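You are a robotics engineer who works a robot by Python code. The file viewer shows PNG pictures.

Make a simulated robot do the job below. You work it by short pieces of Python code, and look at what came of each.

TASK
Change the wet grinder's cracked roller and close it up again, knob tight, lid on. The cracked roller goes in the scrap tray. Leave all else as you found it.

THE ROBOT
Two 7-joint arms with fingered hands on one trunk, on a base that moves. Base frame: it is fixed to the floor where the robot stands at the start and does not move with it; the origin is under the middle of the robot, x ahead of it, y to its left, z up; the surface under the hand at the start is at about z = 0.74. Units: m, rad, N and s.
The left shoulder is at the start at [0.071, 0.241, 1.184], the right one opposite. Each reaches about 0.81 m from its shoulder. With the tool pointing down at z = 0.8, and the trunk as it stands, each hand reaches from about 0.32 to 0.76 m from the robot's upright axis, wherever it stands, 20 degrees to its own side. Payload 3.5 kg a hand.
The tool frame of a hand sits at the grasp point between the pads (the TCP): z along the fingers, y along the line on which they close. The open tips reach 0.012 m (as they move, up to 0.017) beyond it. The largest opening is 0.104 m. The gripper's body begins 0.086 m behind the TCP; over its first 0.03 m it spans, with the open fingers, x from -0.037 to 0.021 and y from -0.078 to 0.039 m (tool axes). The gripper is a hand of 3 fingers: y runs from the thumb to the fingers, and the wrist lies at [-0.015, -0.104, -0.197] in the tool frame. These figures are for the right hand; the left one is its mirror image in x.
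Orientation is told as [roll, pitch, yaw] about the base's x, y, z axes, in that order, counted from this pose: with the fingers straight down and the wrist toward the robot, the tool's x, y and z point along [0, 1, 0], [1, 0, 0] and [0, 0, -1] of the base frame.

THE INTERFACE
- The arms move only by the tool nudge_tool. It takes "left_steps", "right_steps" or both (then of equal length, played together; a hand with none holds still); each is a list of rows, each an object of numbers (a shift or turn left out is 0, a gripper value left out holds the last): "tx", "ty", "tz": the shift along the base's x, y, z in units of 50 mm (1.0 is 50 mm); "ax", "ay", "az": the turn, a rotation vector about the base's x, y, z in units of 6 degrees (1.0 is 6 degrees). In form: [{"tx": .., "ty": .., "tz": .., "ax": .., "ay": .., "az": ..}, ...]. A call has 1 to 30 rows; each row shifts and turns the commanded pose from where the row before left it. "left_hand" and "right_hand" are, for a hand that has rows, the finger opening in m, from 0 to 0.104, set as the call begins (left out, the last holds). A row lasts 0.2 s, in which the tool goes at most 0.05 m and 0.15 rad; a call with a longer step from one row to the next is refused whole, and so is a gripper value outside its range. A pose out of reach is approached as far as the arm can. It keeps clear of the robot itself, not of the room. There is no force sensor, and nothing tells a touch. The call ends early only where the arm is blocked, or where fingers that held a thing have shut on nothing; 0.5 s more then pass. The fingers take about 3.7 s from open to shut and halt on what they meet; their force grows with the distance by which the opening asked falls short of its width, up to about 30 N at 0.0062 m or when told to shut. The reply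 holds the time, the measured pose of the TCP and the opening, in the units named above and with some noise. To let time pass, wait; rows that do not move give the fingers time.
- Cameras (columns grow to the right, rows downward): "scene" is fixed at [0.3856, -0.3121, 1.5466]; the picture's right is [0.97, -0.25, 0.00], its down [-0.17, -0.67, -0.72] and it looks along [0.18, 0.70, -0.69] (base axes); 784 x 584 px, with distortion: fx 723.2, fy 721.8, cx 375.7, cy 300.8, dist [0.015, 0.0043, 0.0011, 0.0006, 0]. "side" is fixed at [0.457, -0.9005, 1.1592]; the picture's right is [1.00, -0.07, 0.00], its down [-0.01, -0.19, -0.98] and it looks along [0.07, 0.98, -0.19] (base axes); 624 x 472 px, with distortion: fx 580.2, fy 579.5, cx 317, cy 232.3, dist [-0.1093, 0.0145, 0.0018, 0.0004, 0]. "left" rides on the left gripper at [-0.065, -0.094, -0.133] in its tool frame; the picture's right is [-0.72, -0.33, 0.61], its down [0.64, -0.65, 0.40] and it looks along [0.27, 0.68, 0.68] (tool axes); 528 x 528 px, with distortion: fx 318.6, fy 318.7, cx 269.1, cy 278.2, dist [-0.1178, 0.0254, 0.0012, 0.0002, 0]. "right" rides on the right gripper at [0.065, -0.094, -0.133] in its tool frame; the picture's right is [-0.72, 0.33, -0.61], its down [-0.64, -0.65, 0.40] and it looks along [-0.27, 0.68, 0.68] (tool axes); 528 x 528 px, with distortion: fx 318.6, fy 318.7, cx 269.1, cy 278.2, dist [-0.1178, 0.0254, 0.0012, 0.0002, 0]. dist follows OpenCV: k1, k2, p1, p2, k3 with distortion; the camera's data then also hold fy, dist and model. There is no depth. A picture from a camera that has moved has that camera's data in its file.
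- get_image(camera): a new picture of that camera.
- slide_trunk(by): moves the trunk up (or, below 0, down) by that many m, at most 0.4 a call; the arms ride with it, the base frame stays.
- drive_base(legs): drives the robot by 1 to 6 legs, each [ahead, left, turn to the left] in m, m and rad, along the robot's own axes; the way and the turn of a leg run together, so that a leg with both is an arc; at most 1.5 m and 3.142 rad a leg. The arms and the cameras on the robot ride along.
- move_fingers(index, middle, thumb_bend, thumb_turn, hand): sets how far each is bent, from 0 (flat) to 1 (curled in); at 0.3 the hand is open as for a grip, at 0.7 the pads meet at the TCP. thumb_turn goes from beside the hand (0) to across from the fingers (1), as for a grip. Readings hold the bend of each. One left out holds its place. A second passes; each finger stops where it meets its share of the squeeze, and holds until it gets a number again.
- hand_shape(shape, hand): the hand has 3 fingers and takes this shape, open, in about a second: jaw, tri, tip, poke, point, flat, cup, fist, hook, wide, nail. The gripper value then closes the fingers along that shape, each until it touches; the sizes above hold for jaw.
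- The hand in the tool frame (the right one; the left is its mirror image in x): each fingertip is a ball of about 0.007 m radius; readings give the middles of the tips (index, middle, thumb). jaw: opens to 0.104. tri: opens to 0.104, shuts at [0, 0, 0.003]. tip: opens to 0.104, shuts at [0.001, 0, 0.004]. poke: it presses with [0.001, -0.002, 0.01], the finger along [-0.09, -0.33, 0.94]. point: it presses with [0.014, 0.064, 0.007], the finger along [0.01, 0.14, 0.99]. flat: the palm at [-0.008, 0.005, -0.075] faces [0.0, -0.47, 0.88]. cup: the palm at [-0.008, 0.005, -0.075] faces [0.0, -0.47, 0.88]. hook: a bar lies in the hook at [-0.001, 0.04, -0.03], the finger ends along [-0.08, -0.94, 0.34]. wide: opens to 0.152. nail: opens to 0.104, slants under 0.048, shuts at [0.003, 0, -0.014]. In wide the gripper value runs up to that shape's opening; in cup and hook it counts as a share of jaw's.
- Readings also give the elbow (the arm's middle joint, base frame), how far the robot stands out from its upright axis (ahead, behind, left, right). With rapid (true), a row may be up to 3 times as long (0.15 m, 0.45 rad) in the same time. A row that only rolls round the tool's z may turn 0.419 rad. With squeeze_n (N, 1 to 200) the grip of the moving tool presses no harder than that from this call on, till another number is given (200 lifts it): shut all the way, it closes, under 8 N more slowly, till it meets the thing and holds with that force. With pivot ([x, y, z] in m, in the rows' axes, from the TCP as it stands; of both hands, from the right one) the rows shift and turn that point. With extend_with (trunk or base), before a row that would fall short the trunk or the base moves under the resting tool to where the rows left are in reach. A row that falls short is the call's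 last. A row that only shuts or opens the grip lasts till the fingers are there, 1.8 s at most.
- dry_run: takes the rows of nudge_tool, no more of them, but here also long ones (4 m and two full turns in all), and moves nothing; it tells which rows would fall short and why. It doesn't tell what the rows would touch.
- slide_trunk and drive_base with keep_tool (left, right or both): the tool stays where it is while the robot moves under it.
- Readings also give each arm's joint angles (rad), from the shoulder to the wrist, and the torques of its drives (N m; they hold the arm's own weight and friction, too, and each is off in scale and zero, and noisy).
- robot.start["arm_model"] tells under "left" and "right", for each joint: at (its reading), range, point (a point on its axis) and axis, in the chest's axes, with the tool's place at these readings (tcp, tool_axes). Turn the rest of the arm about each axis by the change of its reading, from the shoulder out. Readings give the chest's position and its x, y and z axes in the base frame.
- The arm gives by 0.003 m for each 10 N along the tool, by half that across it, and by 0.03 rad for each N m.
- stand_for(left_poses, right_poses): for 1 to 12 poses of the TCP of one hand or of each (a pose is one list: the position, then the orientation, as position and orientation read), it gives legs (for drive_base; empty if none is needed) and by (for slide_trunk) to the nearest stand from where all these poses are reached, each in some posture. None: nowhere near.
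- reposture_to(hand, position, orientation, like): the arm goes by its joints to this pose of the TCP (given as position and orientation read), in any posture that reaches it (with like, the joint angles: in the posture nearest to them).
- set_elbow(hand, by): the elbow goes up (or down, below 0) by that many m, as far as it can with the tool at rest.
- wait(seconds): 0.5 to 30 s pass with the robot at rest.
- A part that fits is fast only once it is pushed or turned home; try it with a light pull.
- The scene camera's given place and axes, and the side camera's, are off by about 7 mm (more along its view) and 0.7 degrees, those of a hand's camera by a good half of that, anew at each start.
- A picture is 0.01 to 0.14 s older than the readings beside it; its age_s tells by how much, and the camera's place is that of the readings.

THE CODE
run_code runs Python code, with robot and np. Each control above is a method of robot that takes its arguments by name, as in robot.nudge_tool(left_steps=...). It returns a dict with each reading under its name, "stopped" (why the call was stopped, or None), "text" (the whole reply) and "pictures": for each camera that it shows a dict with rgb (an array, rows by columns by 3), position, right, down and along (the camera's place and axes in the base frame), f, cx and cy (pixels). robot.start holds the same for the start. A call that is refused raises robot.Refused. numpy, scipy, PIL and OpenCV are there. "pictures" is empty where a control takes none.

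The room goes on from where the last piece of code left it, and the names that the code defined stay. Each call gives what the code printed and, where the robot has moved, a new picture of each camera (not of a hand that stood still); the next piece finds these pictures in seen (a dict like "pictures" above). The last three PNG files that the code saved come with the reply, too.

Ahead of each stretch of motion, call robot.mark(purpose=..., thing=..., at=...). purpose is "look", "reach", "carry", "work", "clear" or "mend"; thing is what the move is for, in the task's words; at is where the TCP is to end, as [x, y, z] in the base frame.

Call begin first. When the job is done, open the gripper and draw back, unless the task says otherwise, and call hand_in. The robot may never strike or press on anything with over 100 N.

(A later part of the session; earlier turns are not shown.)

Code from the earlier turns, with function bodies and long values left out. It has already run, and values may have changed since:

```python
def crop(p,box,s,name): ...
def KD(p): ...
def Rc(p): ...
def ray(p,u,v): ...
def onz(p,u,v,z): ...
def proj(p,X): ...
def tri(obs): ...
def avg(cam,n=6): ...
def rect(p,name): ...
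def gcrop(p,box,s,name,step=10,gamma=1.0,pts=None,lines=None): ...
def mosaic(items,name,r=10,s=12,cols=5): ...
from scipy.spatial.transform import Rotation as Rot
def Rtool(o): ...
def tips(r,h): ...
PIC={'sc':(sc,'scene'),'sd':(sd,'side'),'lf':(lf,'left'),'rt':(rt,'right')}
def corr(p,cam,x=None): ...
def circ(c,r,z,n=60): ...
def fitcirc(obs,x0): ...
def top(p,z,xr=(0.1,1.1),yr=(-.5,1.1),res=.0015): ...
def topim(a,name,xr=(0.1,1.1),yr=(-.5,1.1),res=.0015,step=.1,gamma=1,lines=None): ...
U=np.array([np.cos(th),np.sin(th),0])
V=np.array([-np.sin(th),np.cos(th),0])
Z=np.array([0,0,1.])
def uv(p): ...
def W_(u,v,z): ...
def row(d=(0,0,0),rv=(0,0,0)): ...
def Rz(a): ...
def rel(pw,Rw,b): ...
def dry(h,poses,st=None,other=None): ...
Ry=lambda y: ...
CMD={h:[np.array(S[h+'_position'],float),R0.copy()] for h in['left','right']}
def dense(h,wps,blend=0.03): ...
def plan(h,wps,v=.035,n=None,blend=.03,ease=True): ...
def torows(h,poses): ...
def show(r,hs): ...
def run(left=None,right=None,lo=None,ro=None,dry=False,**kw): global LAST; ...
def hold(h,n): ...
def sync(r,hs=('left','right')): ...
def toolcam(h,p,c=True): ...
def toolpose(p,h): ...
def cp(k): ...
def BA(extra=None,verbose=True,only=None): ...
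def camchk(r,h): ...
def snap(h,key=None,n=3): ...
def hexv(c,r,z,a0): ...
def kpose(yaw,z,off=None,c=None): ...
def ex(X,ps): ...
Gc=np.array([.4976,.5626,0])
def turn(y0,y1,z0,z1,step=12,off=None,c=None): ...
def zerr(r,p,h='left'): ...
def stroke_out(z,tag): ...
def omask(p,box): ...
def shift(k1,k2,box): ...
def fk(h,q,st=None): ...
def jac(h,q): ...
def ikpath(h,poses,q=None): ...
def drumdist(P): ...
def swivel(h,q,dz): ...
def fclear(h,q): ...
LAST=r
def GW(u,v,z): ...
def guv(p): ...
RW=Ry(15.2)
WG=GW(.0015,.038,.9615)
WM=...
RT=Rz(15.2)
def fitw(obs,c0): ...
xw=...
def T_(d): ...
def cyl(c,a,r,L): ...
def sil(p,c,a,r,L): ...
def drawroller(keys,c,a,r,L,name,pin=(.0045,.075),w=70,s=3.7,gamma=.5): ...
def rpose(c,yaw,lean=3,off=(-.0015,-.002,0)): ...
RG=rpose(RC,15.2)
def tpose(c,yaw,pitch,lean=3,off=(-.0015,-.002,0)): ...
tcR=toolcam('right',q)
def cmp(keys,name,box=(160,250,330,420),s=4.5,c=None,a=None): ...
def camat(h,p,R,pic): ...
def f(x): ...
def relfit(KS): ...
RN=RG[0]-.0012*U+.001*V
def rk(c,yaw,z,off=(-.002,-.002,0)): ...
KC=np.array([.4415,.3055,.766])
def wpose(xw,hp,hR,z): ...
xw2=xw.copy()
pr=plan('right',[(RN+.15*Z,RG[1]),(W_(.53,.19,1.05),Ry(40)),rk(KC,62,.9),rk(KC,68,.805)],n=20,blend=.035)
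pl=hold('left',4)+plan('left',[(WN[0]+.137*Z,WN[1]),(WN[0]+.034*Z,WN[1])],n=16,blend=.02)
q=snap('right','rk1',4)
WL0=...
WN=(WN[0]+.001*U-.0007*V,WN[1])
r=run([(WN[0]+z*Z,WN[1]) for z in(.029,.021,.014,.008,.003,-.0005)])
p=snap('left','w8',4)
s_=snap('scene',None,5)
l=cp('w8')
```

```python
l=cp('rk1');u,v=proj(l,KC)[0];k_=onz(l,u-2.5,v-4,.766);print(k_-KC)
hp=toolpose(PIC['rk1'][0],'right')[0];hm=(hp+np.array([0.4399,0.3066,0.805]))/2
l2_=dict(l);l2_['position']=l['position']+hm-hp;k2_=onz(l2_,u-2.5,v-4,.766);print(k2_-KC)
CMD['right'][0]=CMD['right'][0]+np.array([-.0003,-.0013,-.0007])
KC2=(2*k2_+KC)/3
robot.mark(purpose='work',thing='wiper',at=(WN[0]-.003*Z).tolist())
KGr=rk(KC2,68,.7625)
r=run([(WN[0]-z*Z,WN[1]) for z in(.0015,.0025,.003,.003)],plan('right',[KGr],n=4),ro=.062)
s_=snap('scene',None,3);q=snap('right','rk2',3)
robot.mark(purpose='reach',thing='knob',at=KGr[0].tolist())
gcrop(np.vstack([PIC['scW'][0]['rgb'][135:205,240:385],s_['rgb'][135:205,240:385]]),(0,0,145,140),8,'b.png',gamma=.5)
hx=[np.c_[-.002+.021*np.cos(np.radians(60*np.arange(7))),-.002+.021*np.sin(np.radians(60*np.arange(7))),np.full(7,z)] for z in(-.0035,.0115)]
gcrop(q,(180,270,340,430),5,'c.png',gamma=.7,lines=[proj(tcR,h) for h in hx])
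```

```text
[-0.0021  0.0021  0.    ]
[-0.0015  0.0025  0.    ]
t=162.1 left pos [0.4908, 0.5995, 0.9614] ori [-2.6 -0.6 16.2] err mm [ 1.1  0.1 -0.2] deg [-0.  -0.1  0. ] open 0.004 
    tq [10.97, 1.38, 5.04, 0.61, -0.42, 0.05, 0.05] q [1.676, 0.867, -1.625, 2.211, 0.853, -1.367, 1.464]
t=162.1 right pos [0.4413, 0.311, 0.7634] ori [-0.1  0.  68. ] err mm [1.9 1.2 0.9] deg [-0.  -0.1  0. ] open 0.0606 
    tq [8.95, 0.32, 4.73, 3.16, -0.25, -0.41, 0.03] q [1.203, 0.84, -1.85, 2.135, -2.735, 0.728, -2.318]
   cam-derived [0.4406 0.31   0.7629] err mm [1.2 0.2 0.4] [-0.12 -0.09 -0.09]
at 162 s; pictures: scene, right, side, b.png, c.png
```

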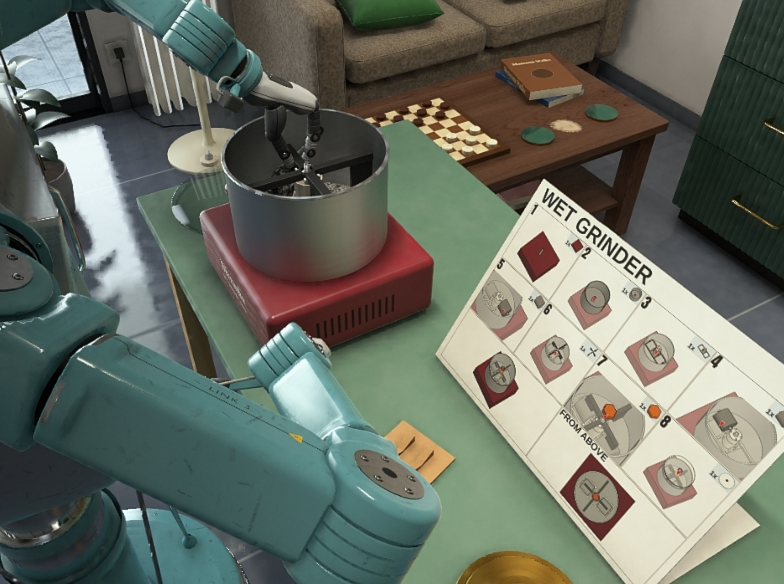

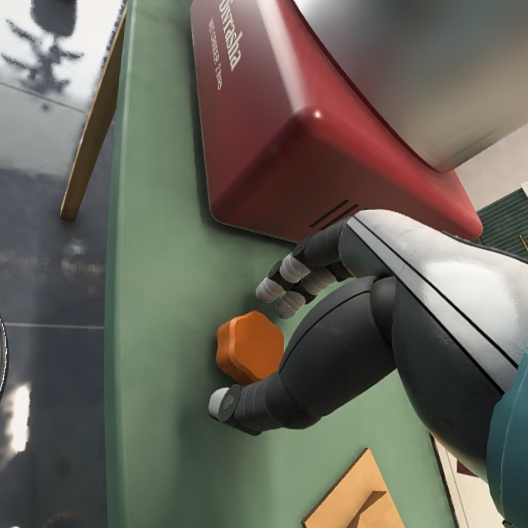

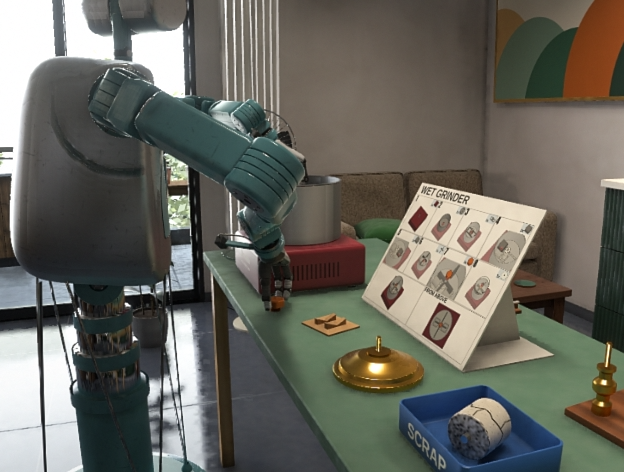

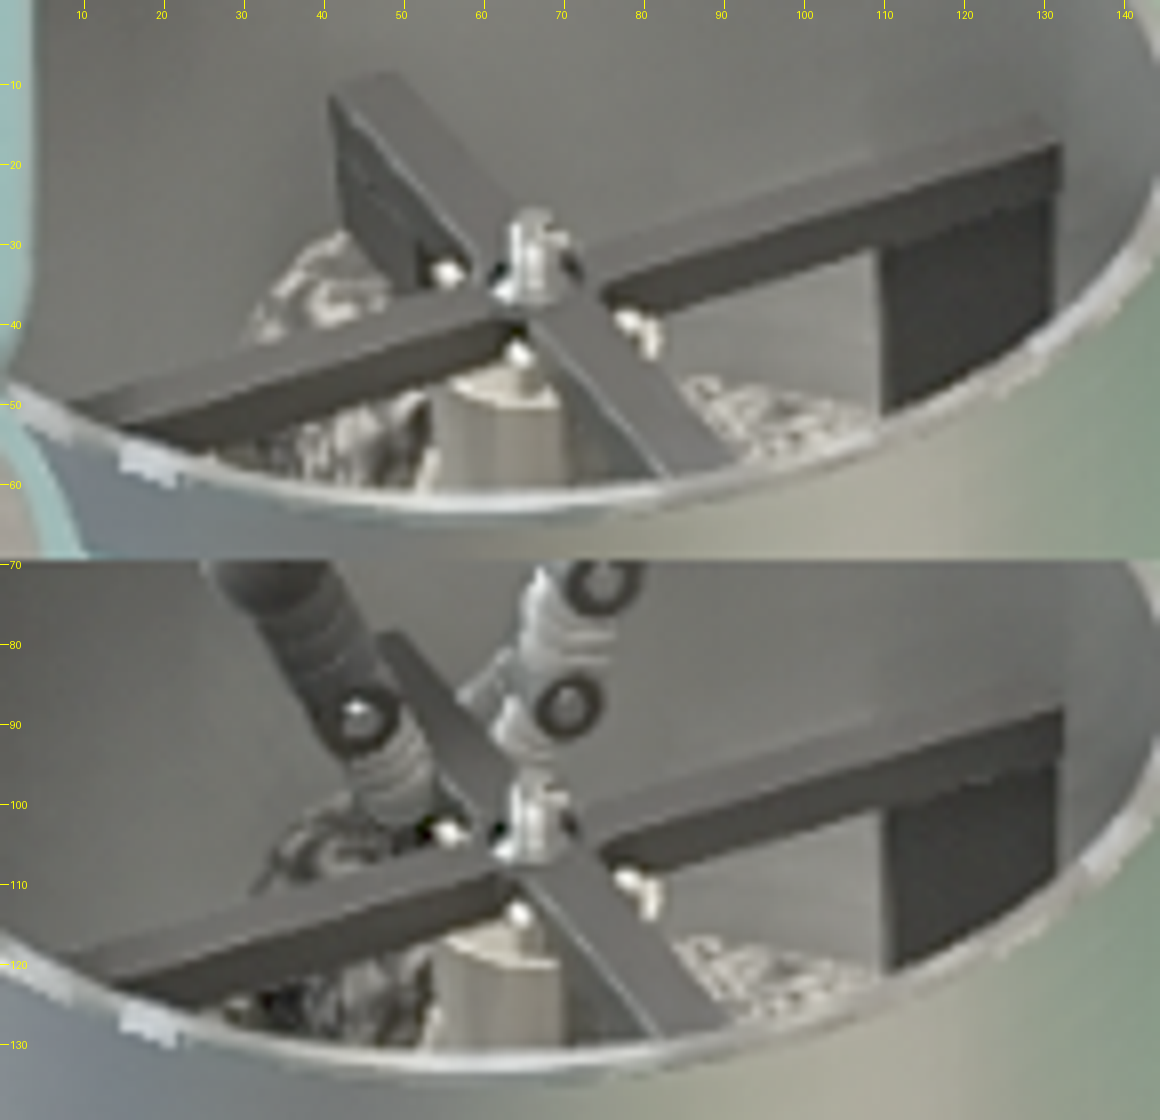

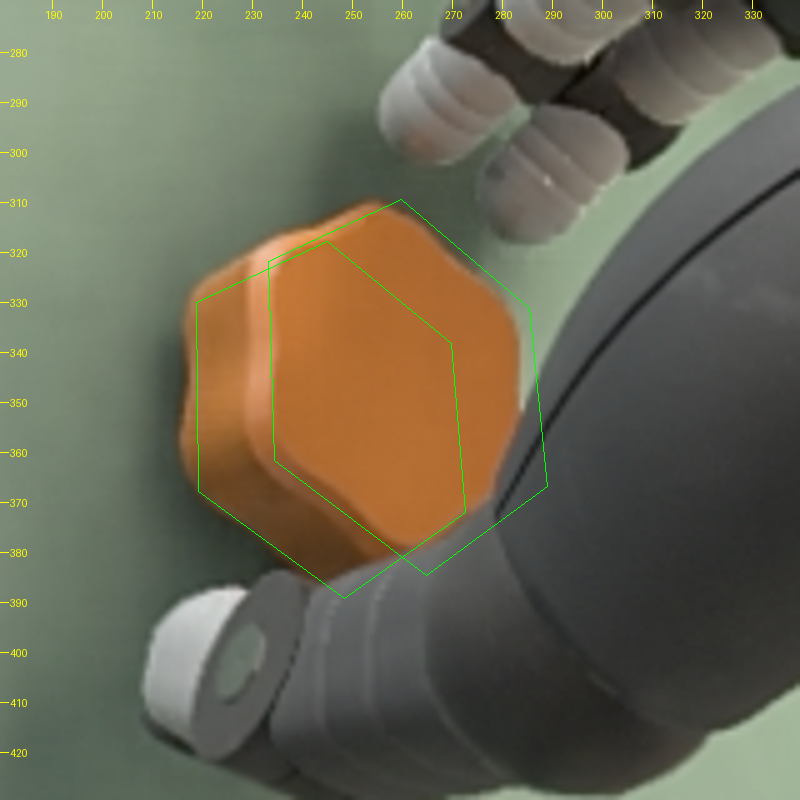

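```python
Rk=KGr[1];pk=KGr[0]+Rk@np.array([.0016,0,.0003])
r=run(hold('left',9),[(pk,Rk)]*9,lo=.054,ro=0.0);print(r['right_fingertips'])
s_=snap('scene',None,3);q=snap('right','rk3',3);p=snap('left','w9',3)
gcrop(np.vstack([PIC['scW'][0]['rgb'][135:205,240:385],s_['rgb'][135:205,240:385]]),(0,0,145,140),8,'b.png',gamma=.5)
gcrop(q,(180,270,340,430),5,'c.png',gamma=.7,lines=[proj(tcR,h) for h in hx])
LW=(W_(.62,.66,1.05),Ry(75))
pl=plan('left',[(WN[0]+.085*Z,WN[1]),LW],n=12,blend=.03)
pr=[(pk+.008*Z,Rk)];sv=CMD['right'];CMD['right']=list(pr[0]);pr+=plan('right',[(pk+.12*Z,Rk),(W_(.52,.19,1.06),Ry(70)),rk(Gc,76,1.06),rk(Gc,78,1.012)],n=17,blend=.05);CMD['right']=sv
run(pl,pr+[rk(Gc,78,.992)]+[rk(Gc,a,.992) for a in(60,30,0,-17)],dry=True)
print(np.array([guv(q_[0]) for q_ in pr]))
```

```text
t=164.0 left pos [0.489, 0.6, 0.9624] ori [-2.7 -0.6 16.3] err mm [-0.7  0.6  0.8] deg [-0.1 -0.2  0.1] open 0.0526 
    tq [10.94, 1.24, 4.97, 0.41, -0.49, 0.01, 0.05] q [1.674, 0.867, -1.625, 2.21, 0.852, -1.365, 1.463]
t=164.0 right pos [0.4396, 0.3104, 0.7619] ori [-0.1  0.  68. ] err mm [ 1.7  0.  -0.3] deg [-0.  -0.1  0. ] open 0.0306 
    tq [9.17, 1.07, 4.81, 3.31, -0.16, -0.33, 0.03] q [1.197, 0.838, -1.848, 2.136, -2.74, 0.733, -2.314]
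[[0.006, 0.0211, 0.0041], [-0.0107, 0.0218, 0.0042], [0.0004, -0.025, 0.0035]]
   cam-derived [0.4388 0.3093 0.7629] err mm [ 0.9 -1.1  0.7] [ 0.  -0.1 -0.1]
   cam-derived [0.4892 0.6    0.9606] err mm [-0.5  0.6 -1. ] [-0.09 -0.17  0.03]
23 rows: ['every row is in reach']
[[-0.1238 -0.2277  0.7702]
 [-0.1238 -0.2277  0.7838]
 [-0.1238 -0.2277  0.8111]
 [-0.1236 -0.2277  0.85  ]
 [-0.1223 -0.2272  0.8889]
 [-0.1196 -0.2264  0.9277]
 [-0.1161 -0.2252  0.9664]
 [-0.1126 -0.2241  1.0052]
 [-0.1072 -0.2179  1.0382]
 [-0.0967 -0.1986  1.0563]
 [-0.0812 -0.1667  1.06  ]
 [-0.0645 -0.1315  1.06  ]
 [-0.0478 -0.0964  1.06  ]
 [-0.0311 -0.0612  1.06  ]
 [-0.0144 -0.026   1.06  ]
 [-0.0021  0.      1.0499]
 [-0.0008  0.0027  1.0256]
 [-0.0009  0.0027  1.012 ]]
at 164 s; pictures: scene, right, left, side, b.png, c.png
```

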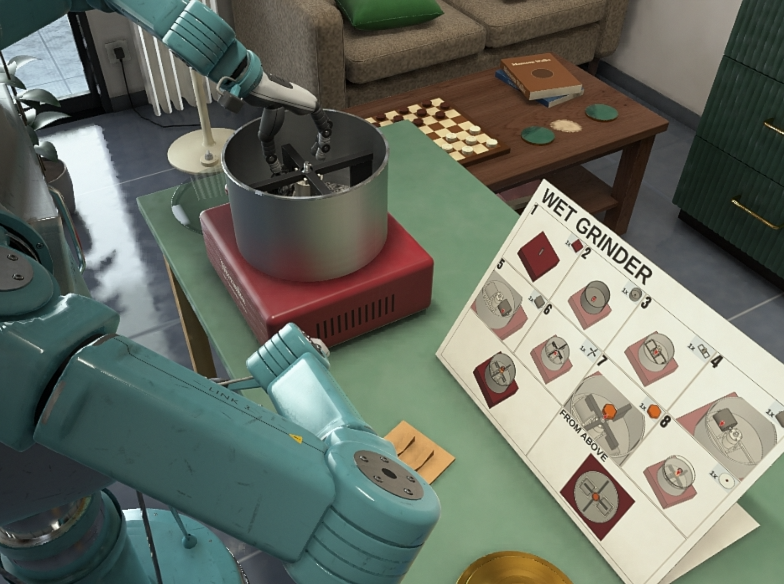

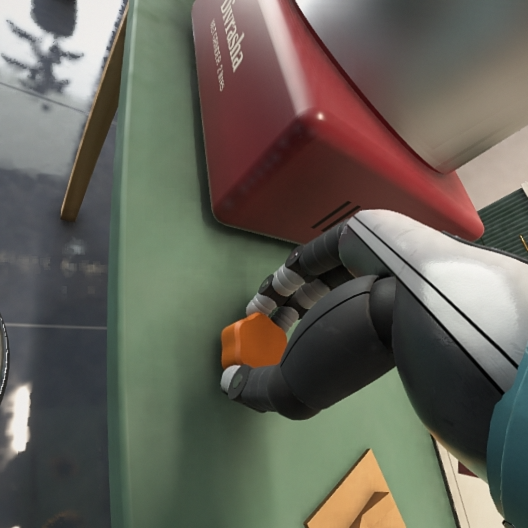

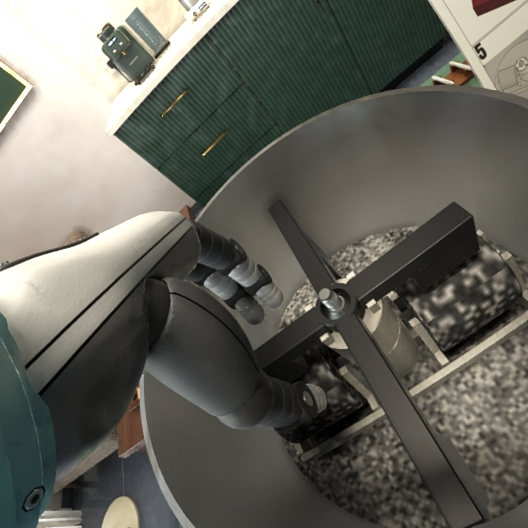

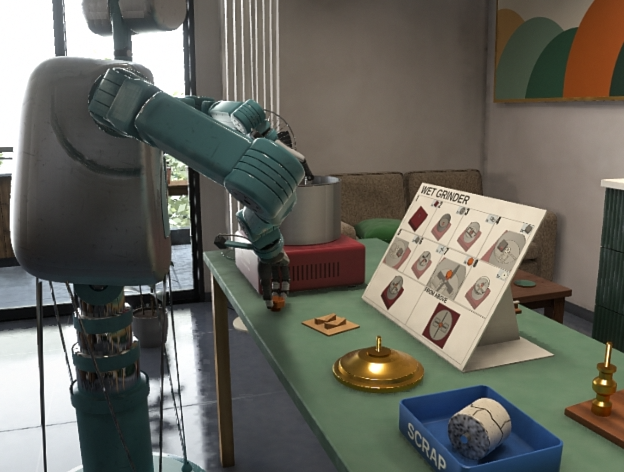

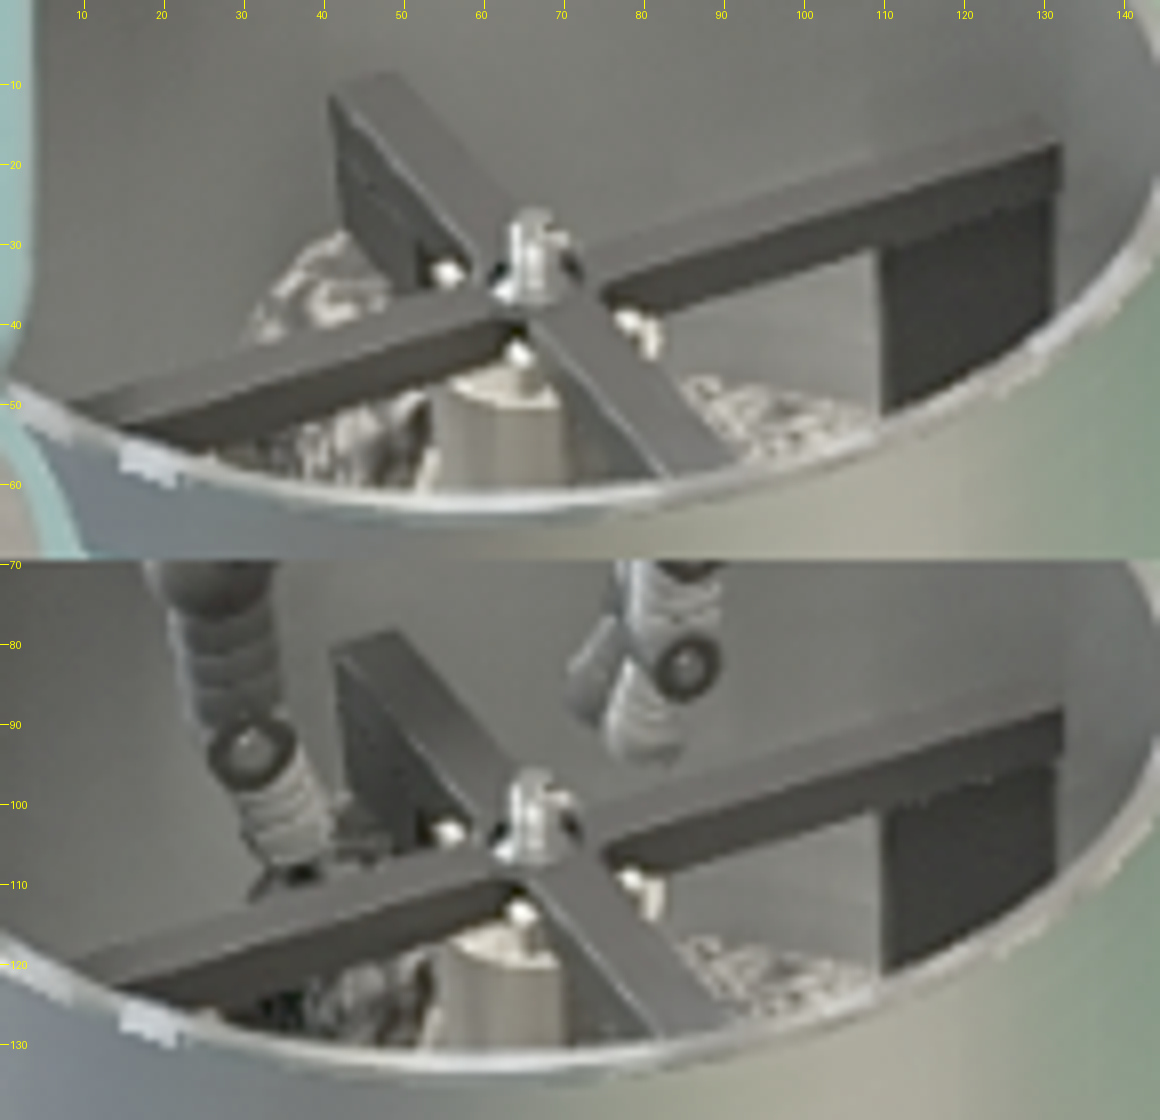

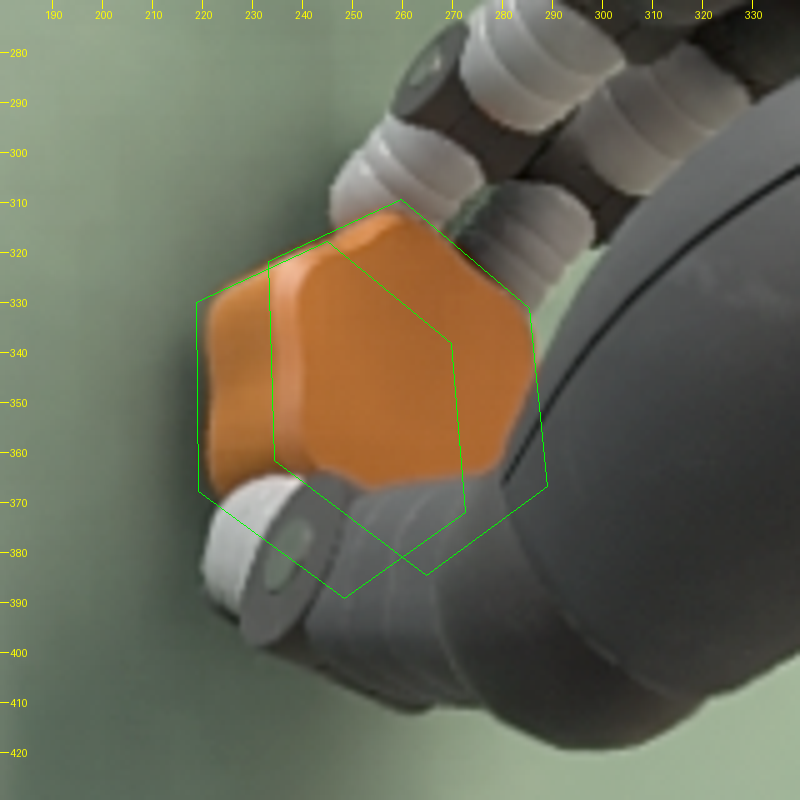

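```python
CMD['right'][0]=CMD['right'][0]+np.array([.001,0,.0003]);pk=CMD['right'][0]
RKO=(-.0025,-.0018,0)
LW=(W_(.62,.72,1.05),Ry(20))
pl=plan('left',[(WN[0]+.085*Z,WN[1]),LW],n=13,blend=.03)
pr=[(pk+.008*Z,Rk)];sv=CMD['right'];CMD['right']=list(pr[0]);pr+=plan('right',[(pk+.12*Z,Rk),(W_(.52,.19,1.06),Ry(70)),rk(Gc,76,1.06,RKO),rk(Gc,78,1.016,RKO)],n=17,blend=.05);CMD['right']=sv
robot.mark(purpose='carry',thing='knob',at=rk(Gc,78,.991,RKO)[0].tolist())
r=run(pl,pr);print(r['right_fingertips'])
q=snap('right','rk4',5);s_=snap('scene',None,4);d_=snap('side',None,5);l=cp('rk4')
gcrop(q,(0,180,340,528),3.5,'a.png',gamma=.55,lines=[proj(l,np.array(L)+.964*Z) for L in WL0]+[proj(tcR,h) for h in hx],pts=proj(l,[GW(0,0,.9763)]))
gcrop(d_,(270,150,320,195),14,'b.png',gamma=.7,pts=proj(cp('sd'),[GW(0,0,z) for z in(.99,1.0,1.01,1.02)]))
```

```text
t=168.1 left pos [0.4093, 0.8583, 1.0494] ori [-0.1  0.1 19.8] err mm [-0.2  0.9 -0.6] deg [-0.1  0.  -0.2] open 0.0526 
    tq [6.6, 0.73, 5.43, -0.12, -0.13, 0.32, 0.07] q [1.813, 1.522, -1.459, 1.983, 1.319, -1.213, 0.581]
t=168.1 right pos [0.4964, 0.5658, 1.0168] ori [ 0.1 -0.2 77.7] err mm [0.9 0.9 0.8] deg [ 0.2  0.  -0.3] open 0.0283 
    tq [14.04, 0.1, 6.8, -0.12, -0.2, -0.55, -0.01] q [1.81, 0.091, -1.595, 1.497, -1.705, 0.949, -2.751]
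[[0.0054, 0.0212, 0.0039], [-0.0119, 0.0221, 0.0043], [0.0004, -0.025, 0.0035]]
   cam-derived [0.4939 0.5653 1.0158] err mm [-1.6  0.4 -0.2] [ 0.22 -0.   -0.36]
at 168 s; pictures: scene, right, left, side, a.png, b.png
```

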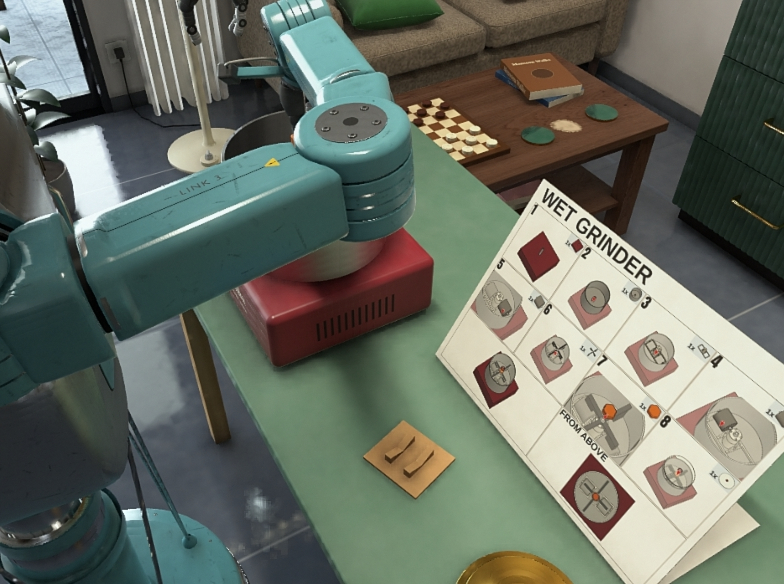

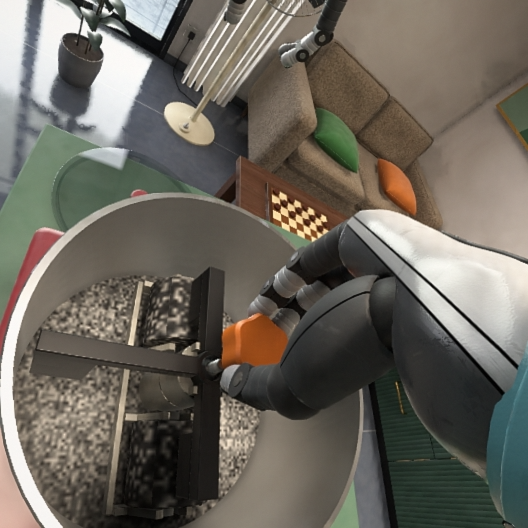

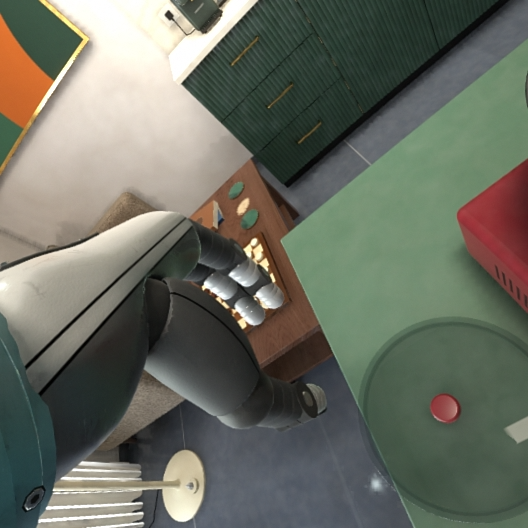

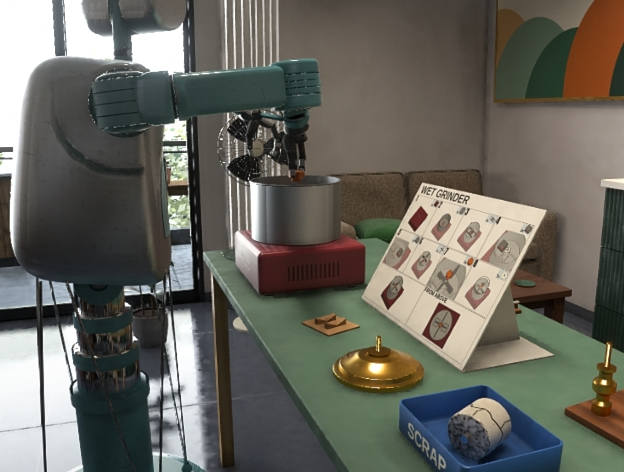

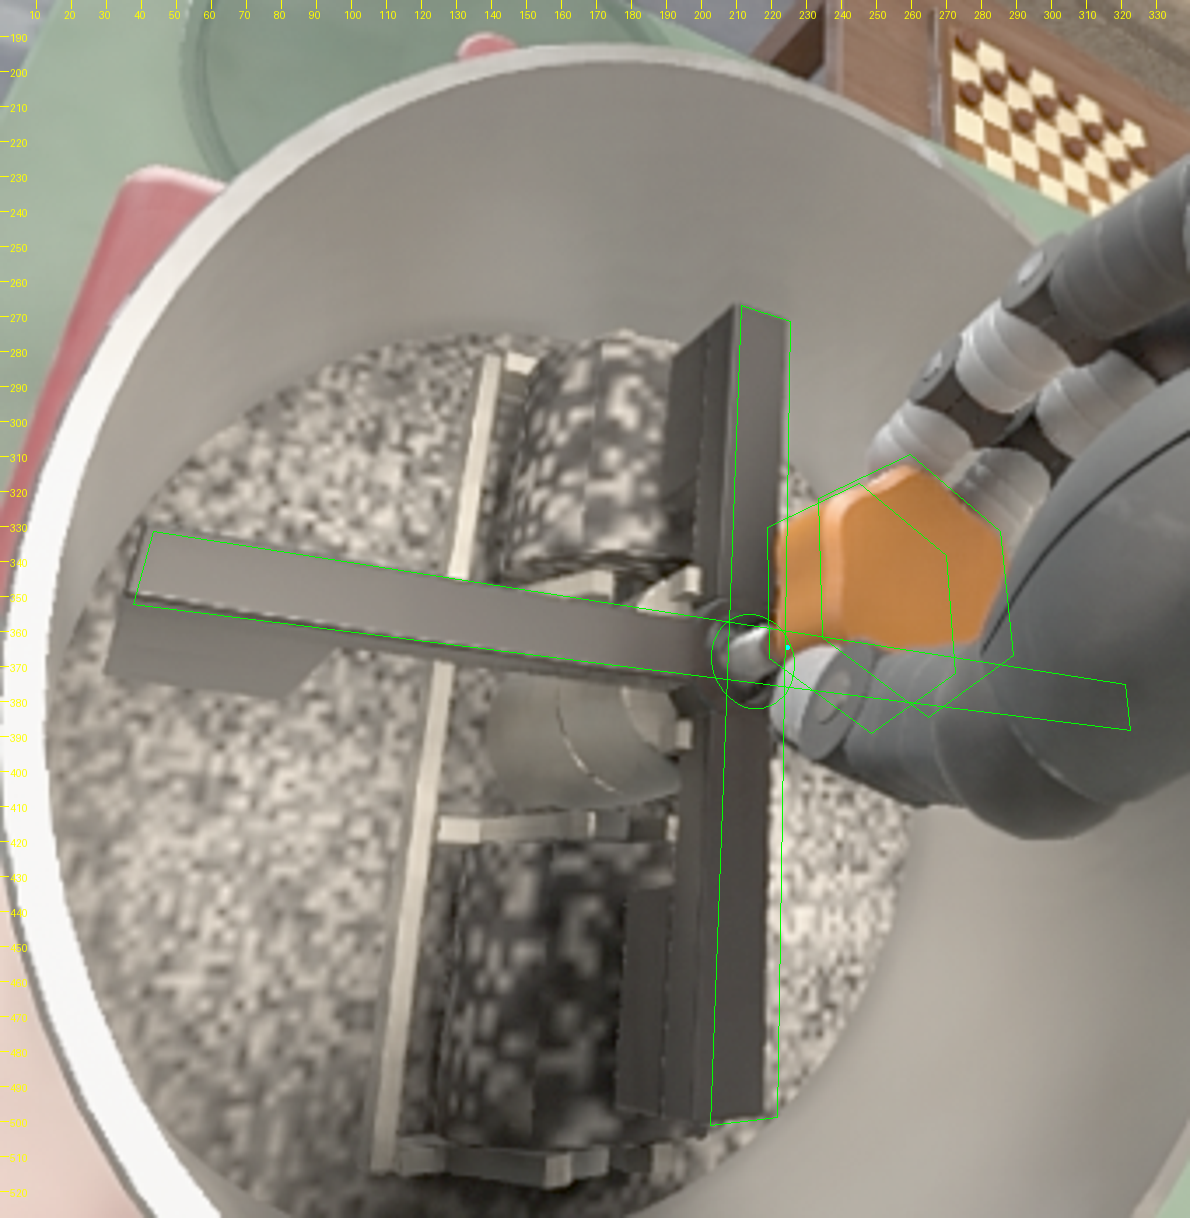

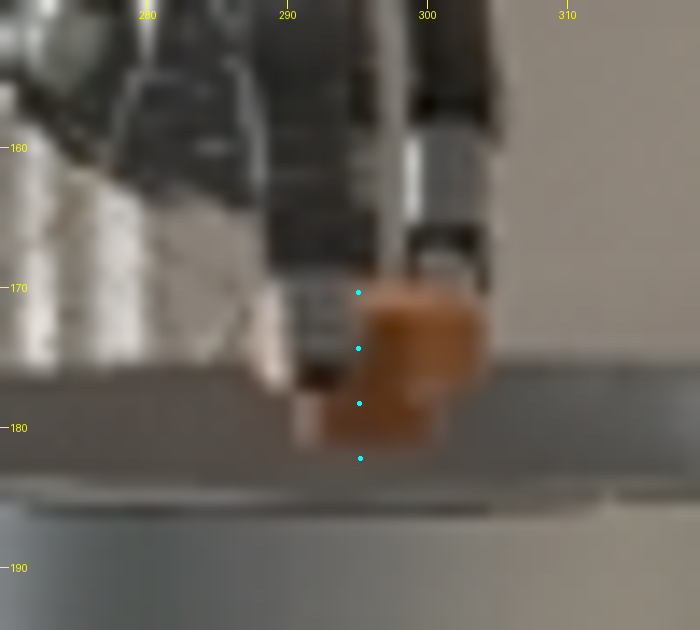

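```python
def ontool(tc,u,v,z):
    o,d=ray(tc,u,v);return o+d*(z-o[2])/d[2]
u0,v0=proj(tcR,[[-.002,-.002,-.0035]])[0]
kt=ontool(tcR,u0+2.3,v0-.3,-.0035);print('knob in tool',kt)
u1,v1=proj(l,[GW(0,0,.964)])[0];print(u1,v1)
st=ontool(tcR,u1-2.4,v1-2.3,1.0163-.964);print('axis in tool',st)
Rn=Rtool(LAST['right_orientation']);d=Rn@(st-kt);print('needed shift',d)
gcrop(q,(185,295,300,400),9,'a.png',gamma=.5,lines=[proj(tcR,h+np.r_[kt[:2]+.002,0]) for h in hx]+[proj(tcR,circ(st,.0088,st[2]))])
```

```text
knob in tool [-0.0032 -0.0009 -0.0035]
214.9269797217948 368.3248844581155
axis in tool [-0.0021 -0.0015  0.0523]
needed shift [-0.0012 -0.0001 -0.0558]
at 168 s; pictures: a.png
```

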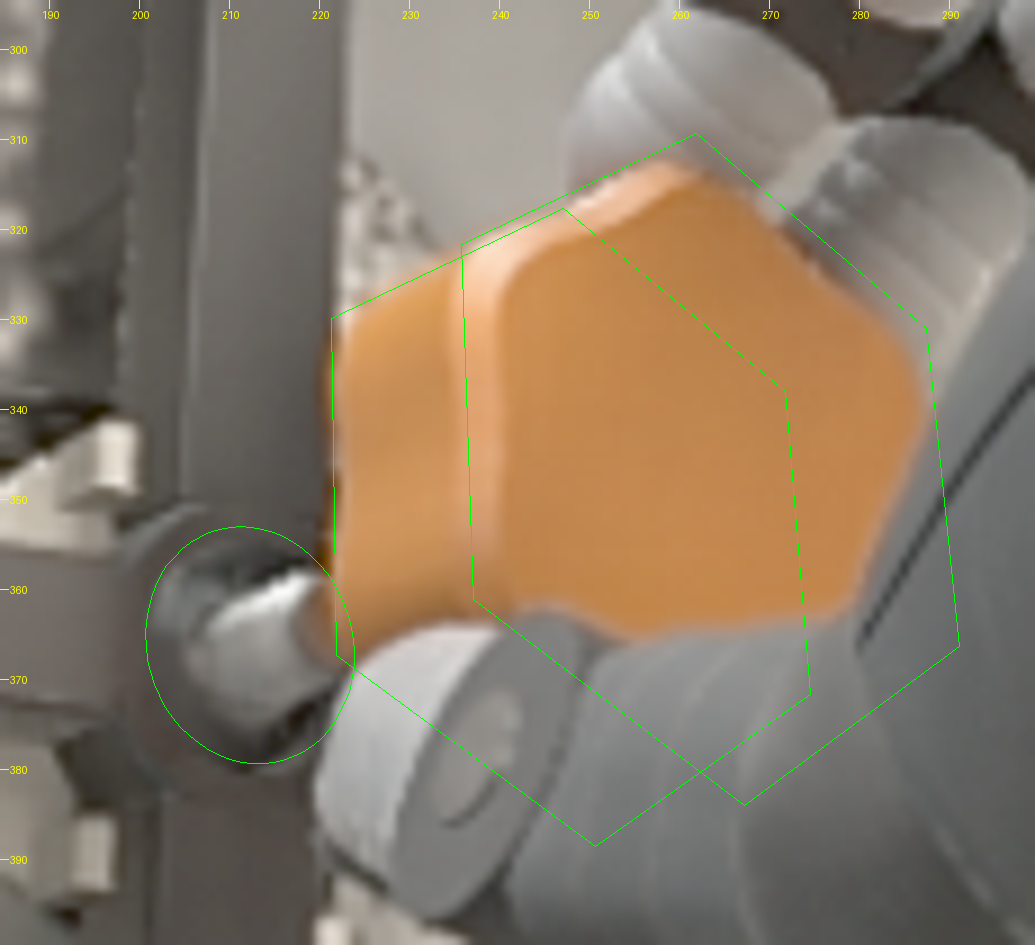

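```python
tgt=CMD['right'][0]+np.array([-.0014,.0002,0]);RKO=(-.003,-.0014,0)
GR=tgt+Ry(78)@np.array(RKO);print(GR-Gc)
r=run(right=[rk(GR,78,z,RKO) for z in(1.009,1.002,.997,.993,.990)]);print(r['right_fingertips'])
q=snap('right','rk5',4);d_=snap('side',None,5);l=cp('rk5')
crop(np.hstack([PIC[k][0]['rgb'][290:410,190:310] for k in['rk4','rk5']]),(0,0,240,120),6,'a.png')
crop(np.hstack([PIC['sdK'][0]['rgb'][160:195,275:315],d_['rgb'][160:195,275:315]]),(0,0,80,35),14,'b.png')
```

```text
[-0.0008  0.0005  1.016 ]
t=169.4 right pos [0.493, 0.5651, 0.9924] ori [ 0.1 -0.2 77.7] err mm [-1.1  0.   2.4] deg [ 0.2  0.  -0.3] open 0.0273 
    tq [13.14, -0.44, 5.71, -1.16, -0.6, -0.8, -0.01] q [1.772, 0.091, -1.627, 1.508, -1.754, 0.915, -2.728]
[[0.0052, 0.0204, 0.0044], [-0.0115, 0.0208, 0.003], [-0.0006, -0.025, 0.0035]]
   cam-derived [0.4929 0.5634 0.9922] err mm [-1.2 -1.6  2.2] [ 0.3   0.02 -0.46]
at 169 s; pictures: scene, right, side, a.png, b.png
```

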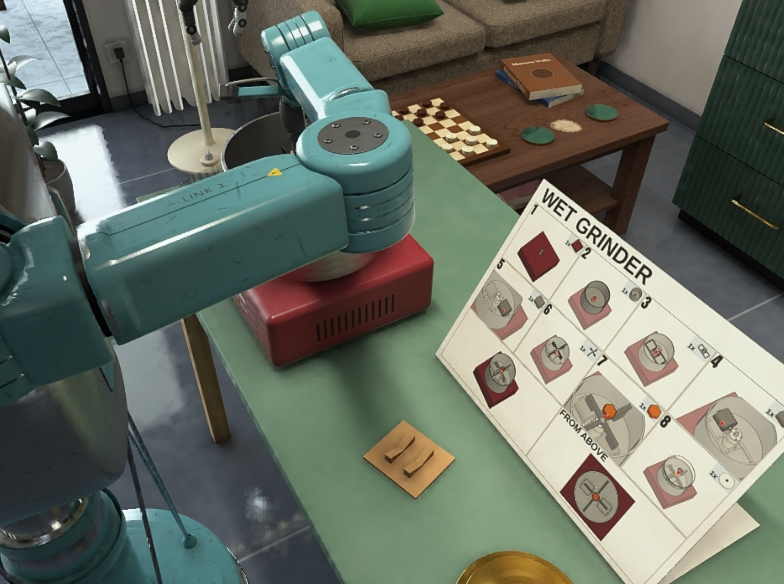

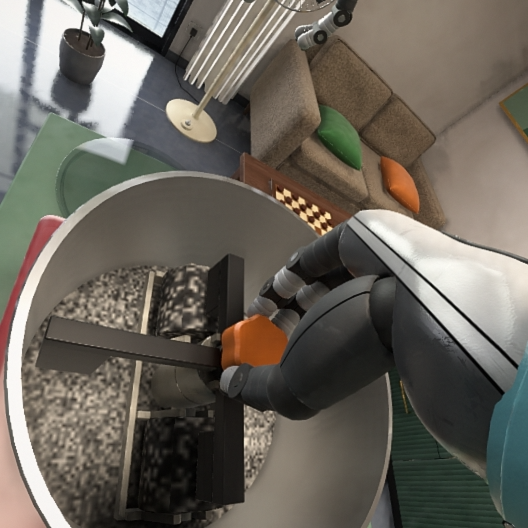

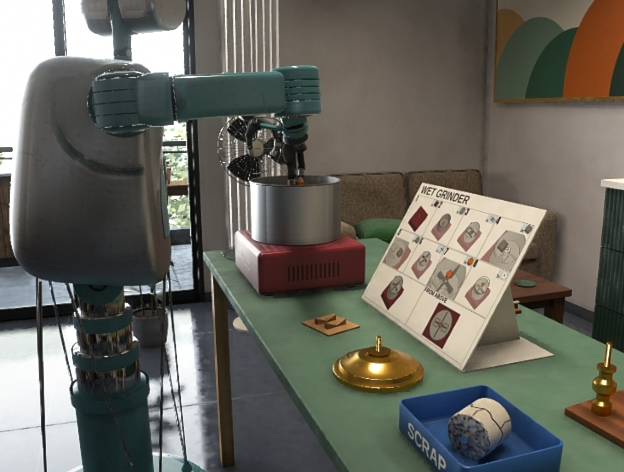

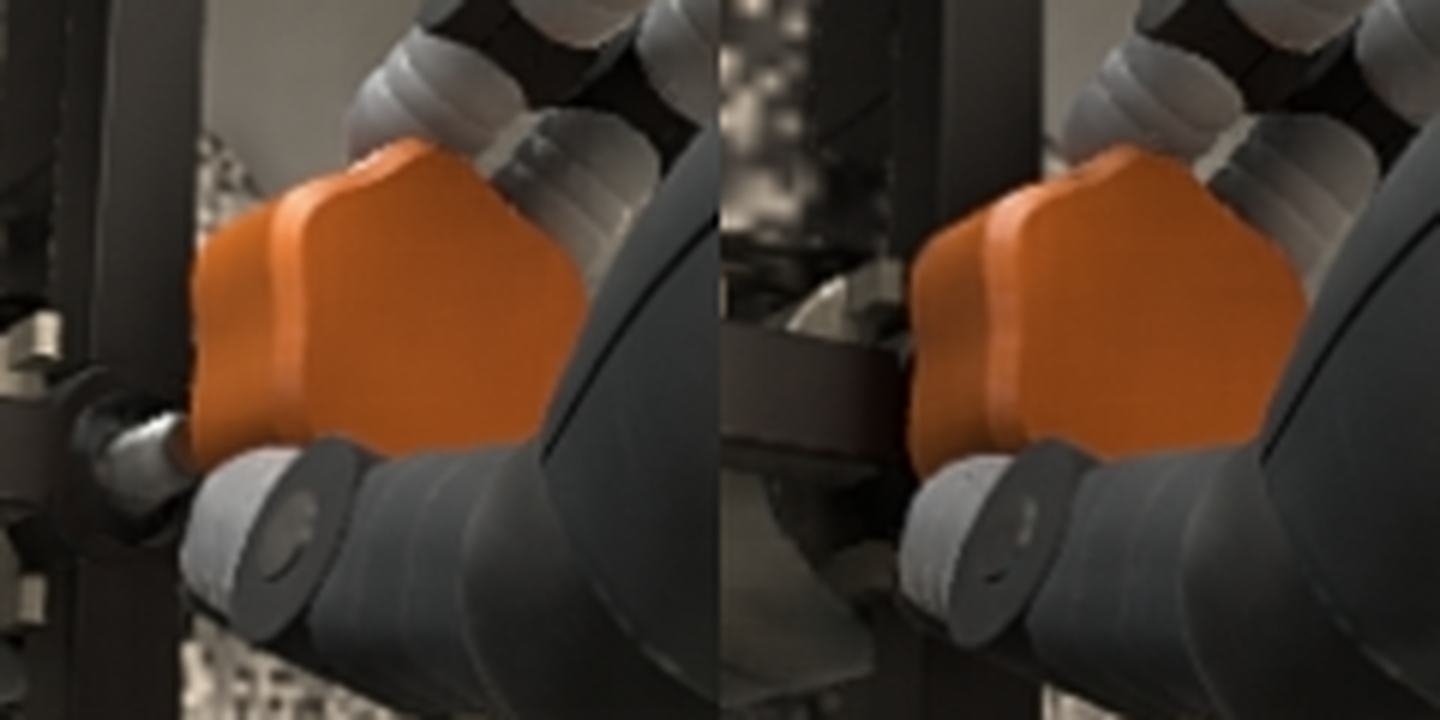

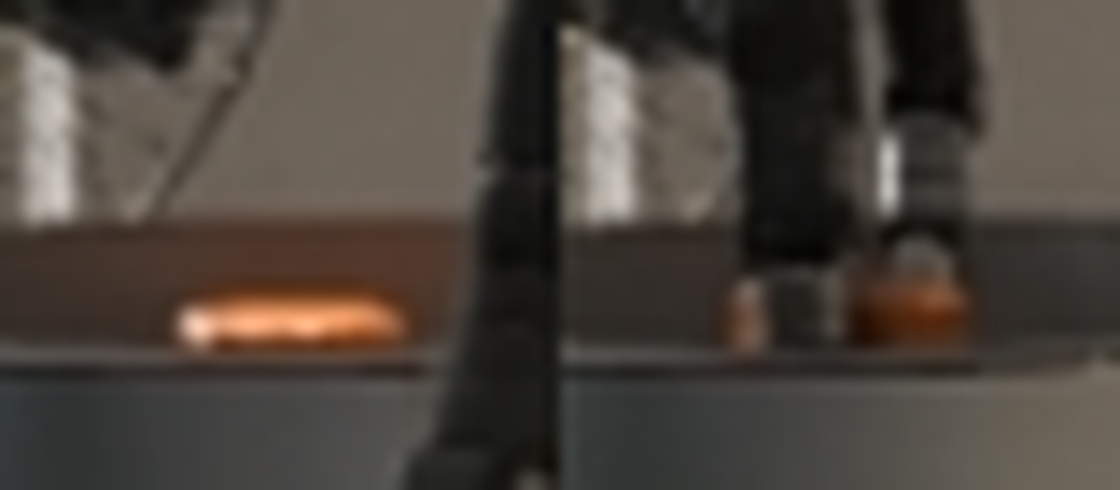

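```python
robot.mark(purpose='work',thing='knob',at=rk(GR,-17,.9895,RKO)[0].tolist())
GR2=GR+np.array([.0002,-.0003,0])
ys=78+(-95)*np.cumsum([.5]+[1]*8+[.5])/9
r=run(right=[rk(GR2,y,.9895,RKO) for y in ys]);print(r['right_fingertips'])
q=snap('right','rk6',4);d_=snap('side',None,5)
crop(np.hstack([PIC[k][0]['rgb'][290:410,190:310] for k in['rk5','rk6']]),(0,0,240,120),6,'a.png')
crop(np.hstack([PIC['sdK'][0]['rgb'][160:195,275:315],d_['rgb'][160:195,275:315]]),(0,0,80,35),14,'b.png')
RREST=(W_(.55,-.05,.98),Ry(20))
p0=CMD['right'][0]
pr=plan('right',[(p0+.06*Z,CMD['right'][1]),(W_(.59,.19,1.05),Ry(5)),RREST],n=16,blend=.03)
pl=hold('left',4)+plan('left',[kpose(90,1.05),kpose(103,1.015)],n=13,blend=.03)
run(pl+[kpose(y,.991) for y in range(103,-168,-30)],pr,dry=True)
```

```text
t=171.7 right pos [0.4998, 0.5659, 0.992] ori [  0.1  -0.2 -17.1] err mm [0.6 0.7 2.5] deg [ 0.  -0.2 -0.1] open 0.0273 
    tq [10.37, -0.52, 3.88, 0.3, 0.2, 0.55, 0.0] q [1.768, -0.382, -1.614, 1.115, -2.082, 1.826, -1.152]
[[0.0052, 0.0204, 0.0044], [-0.0115, 0.0208, 0.003], [-0.0004, -0.0256, 0.0028]]
   cam-derived [0.4982 0.5669 0.9917] err mm [-1.   1.6  2.2] [-0.    0.01 -0.09]
27 rows: ['every row is in reach']
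at 172 s; pictures: scene, right, side, a.png, b.png
```

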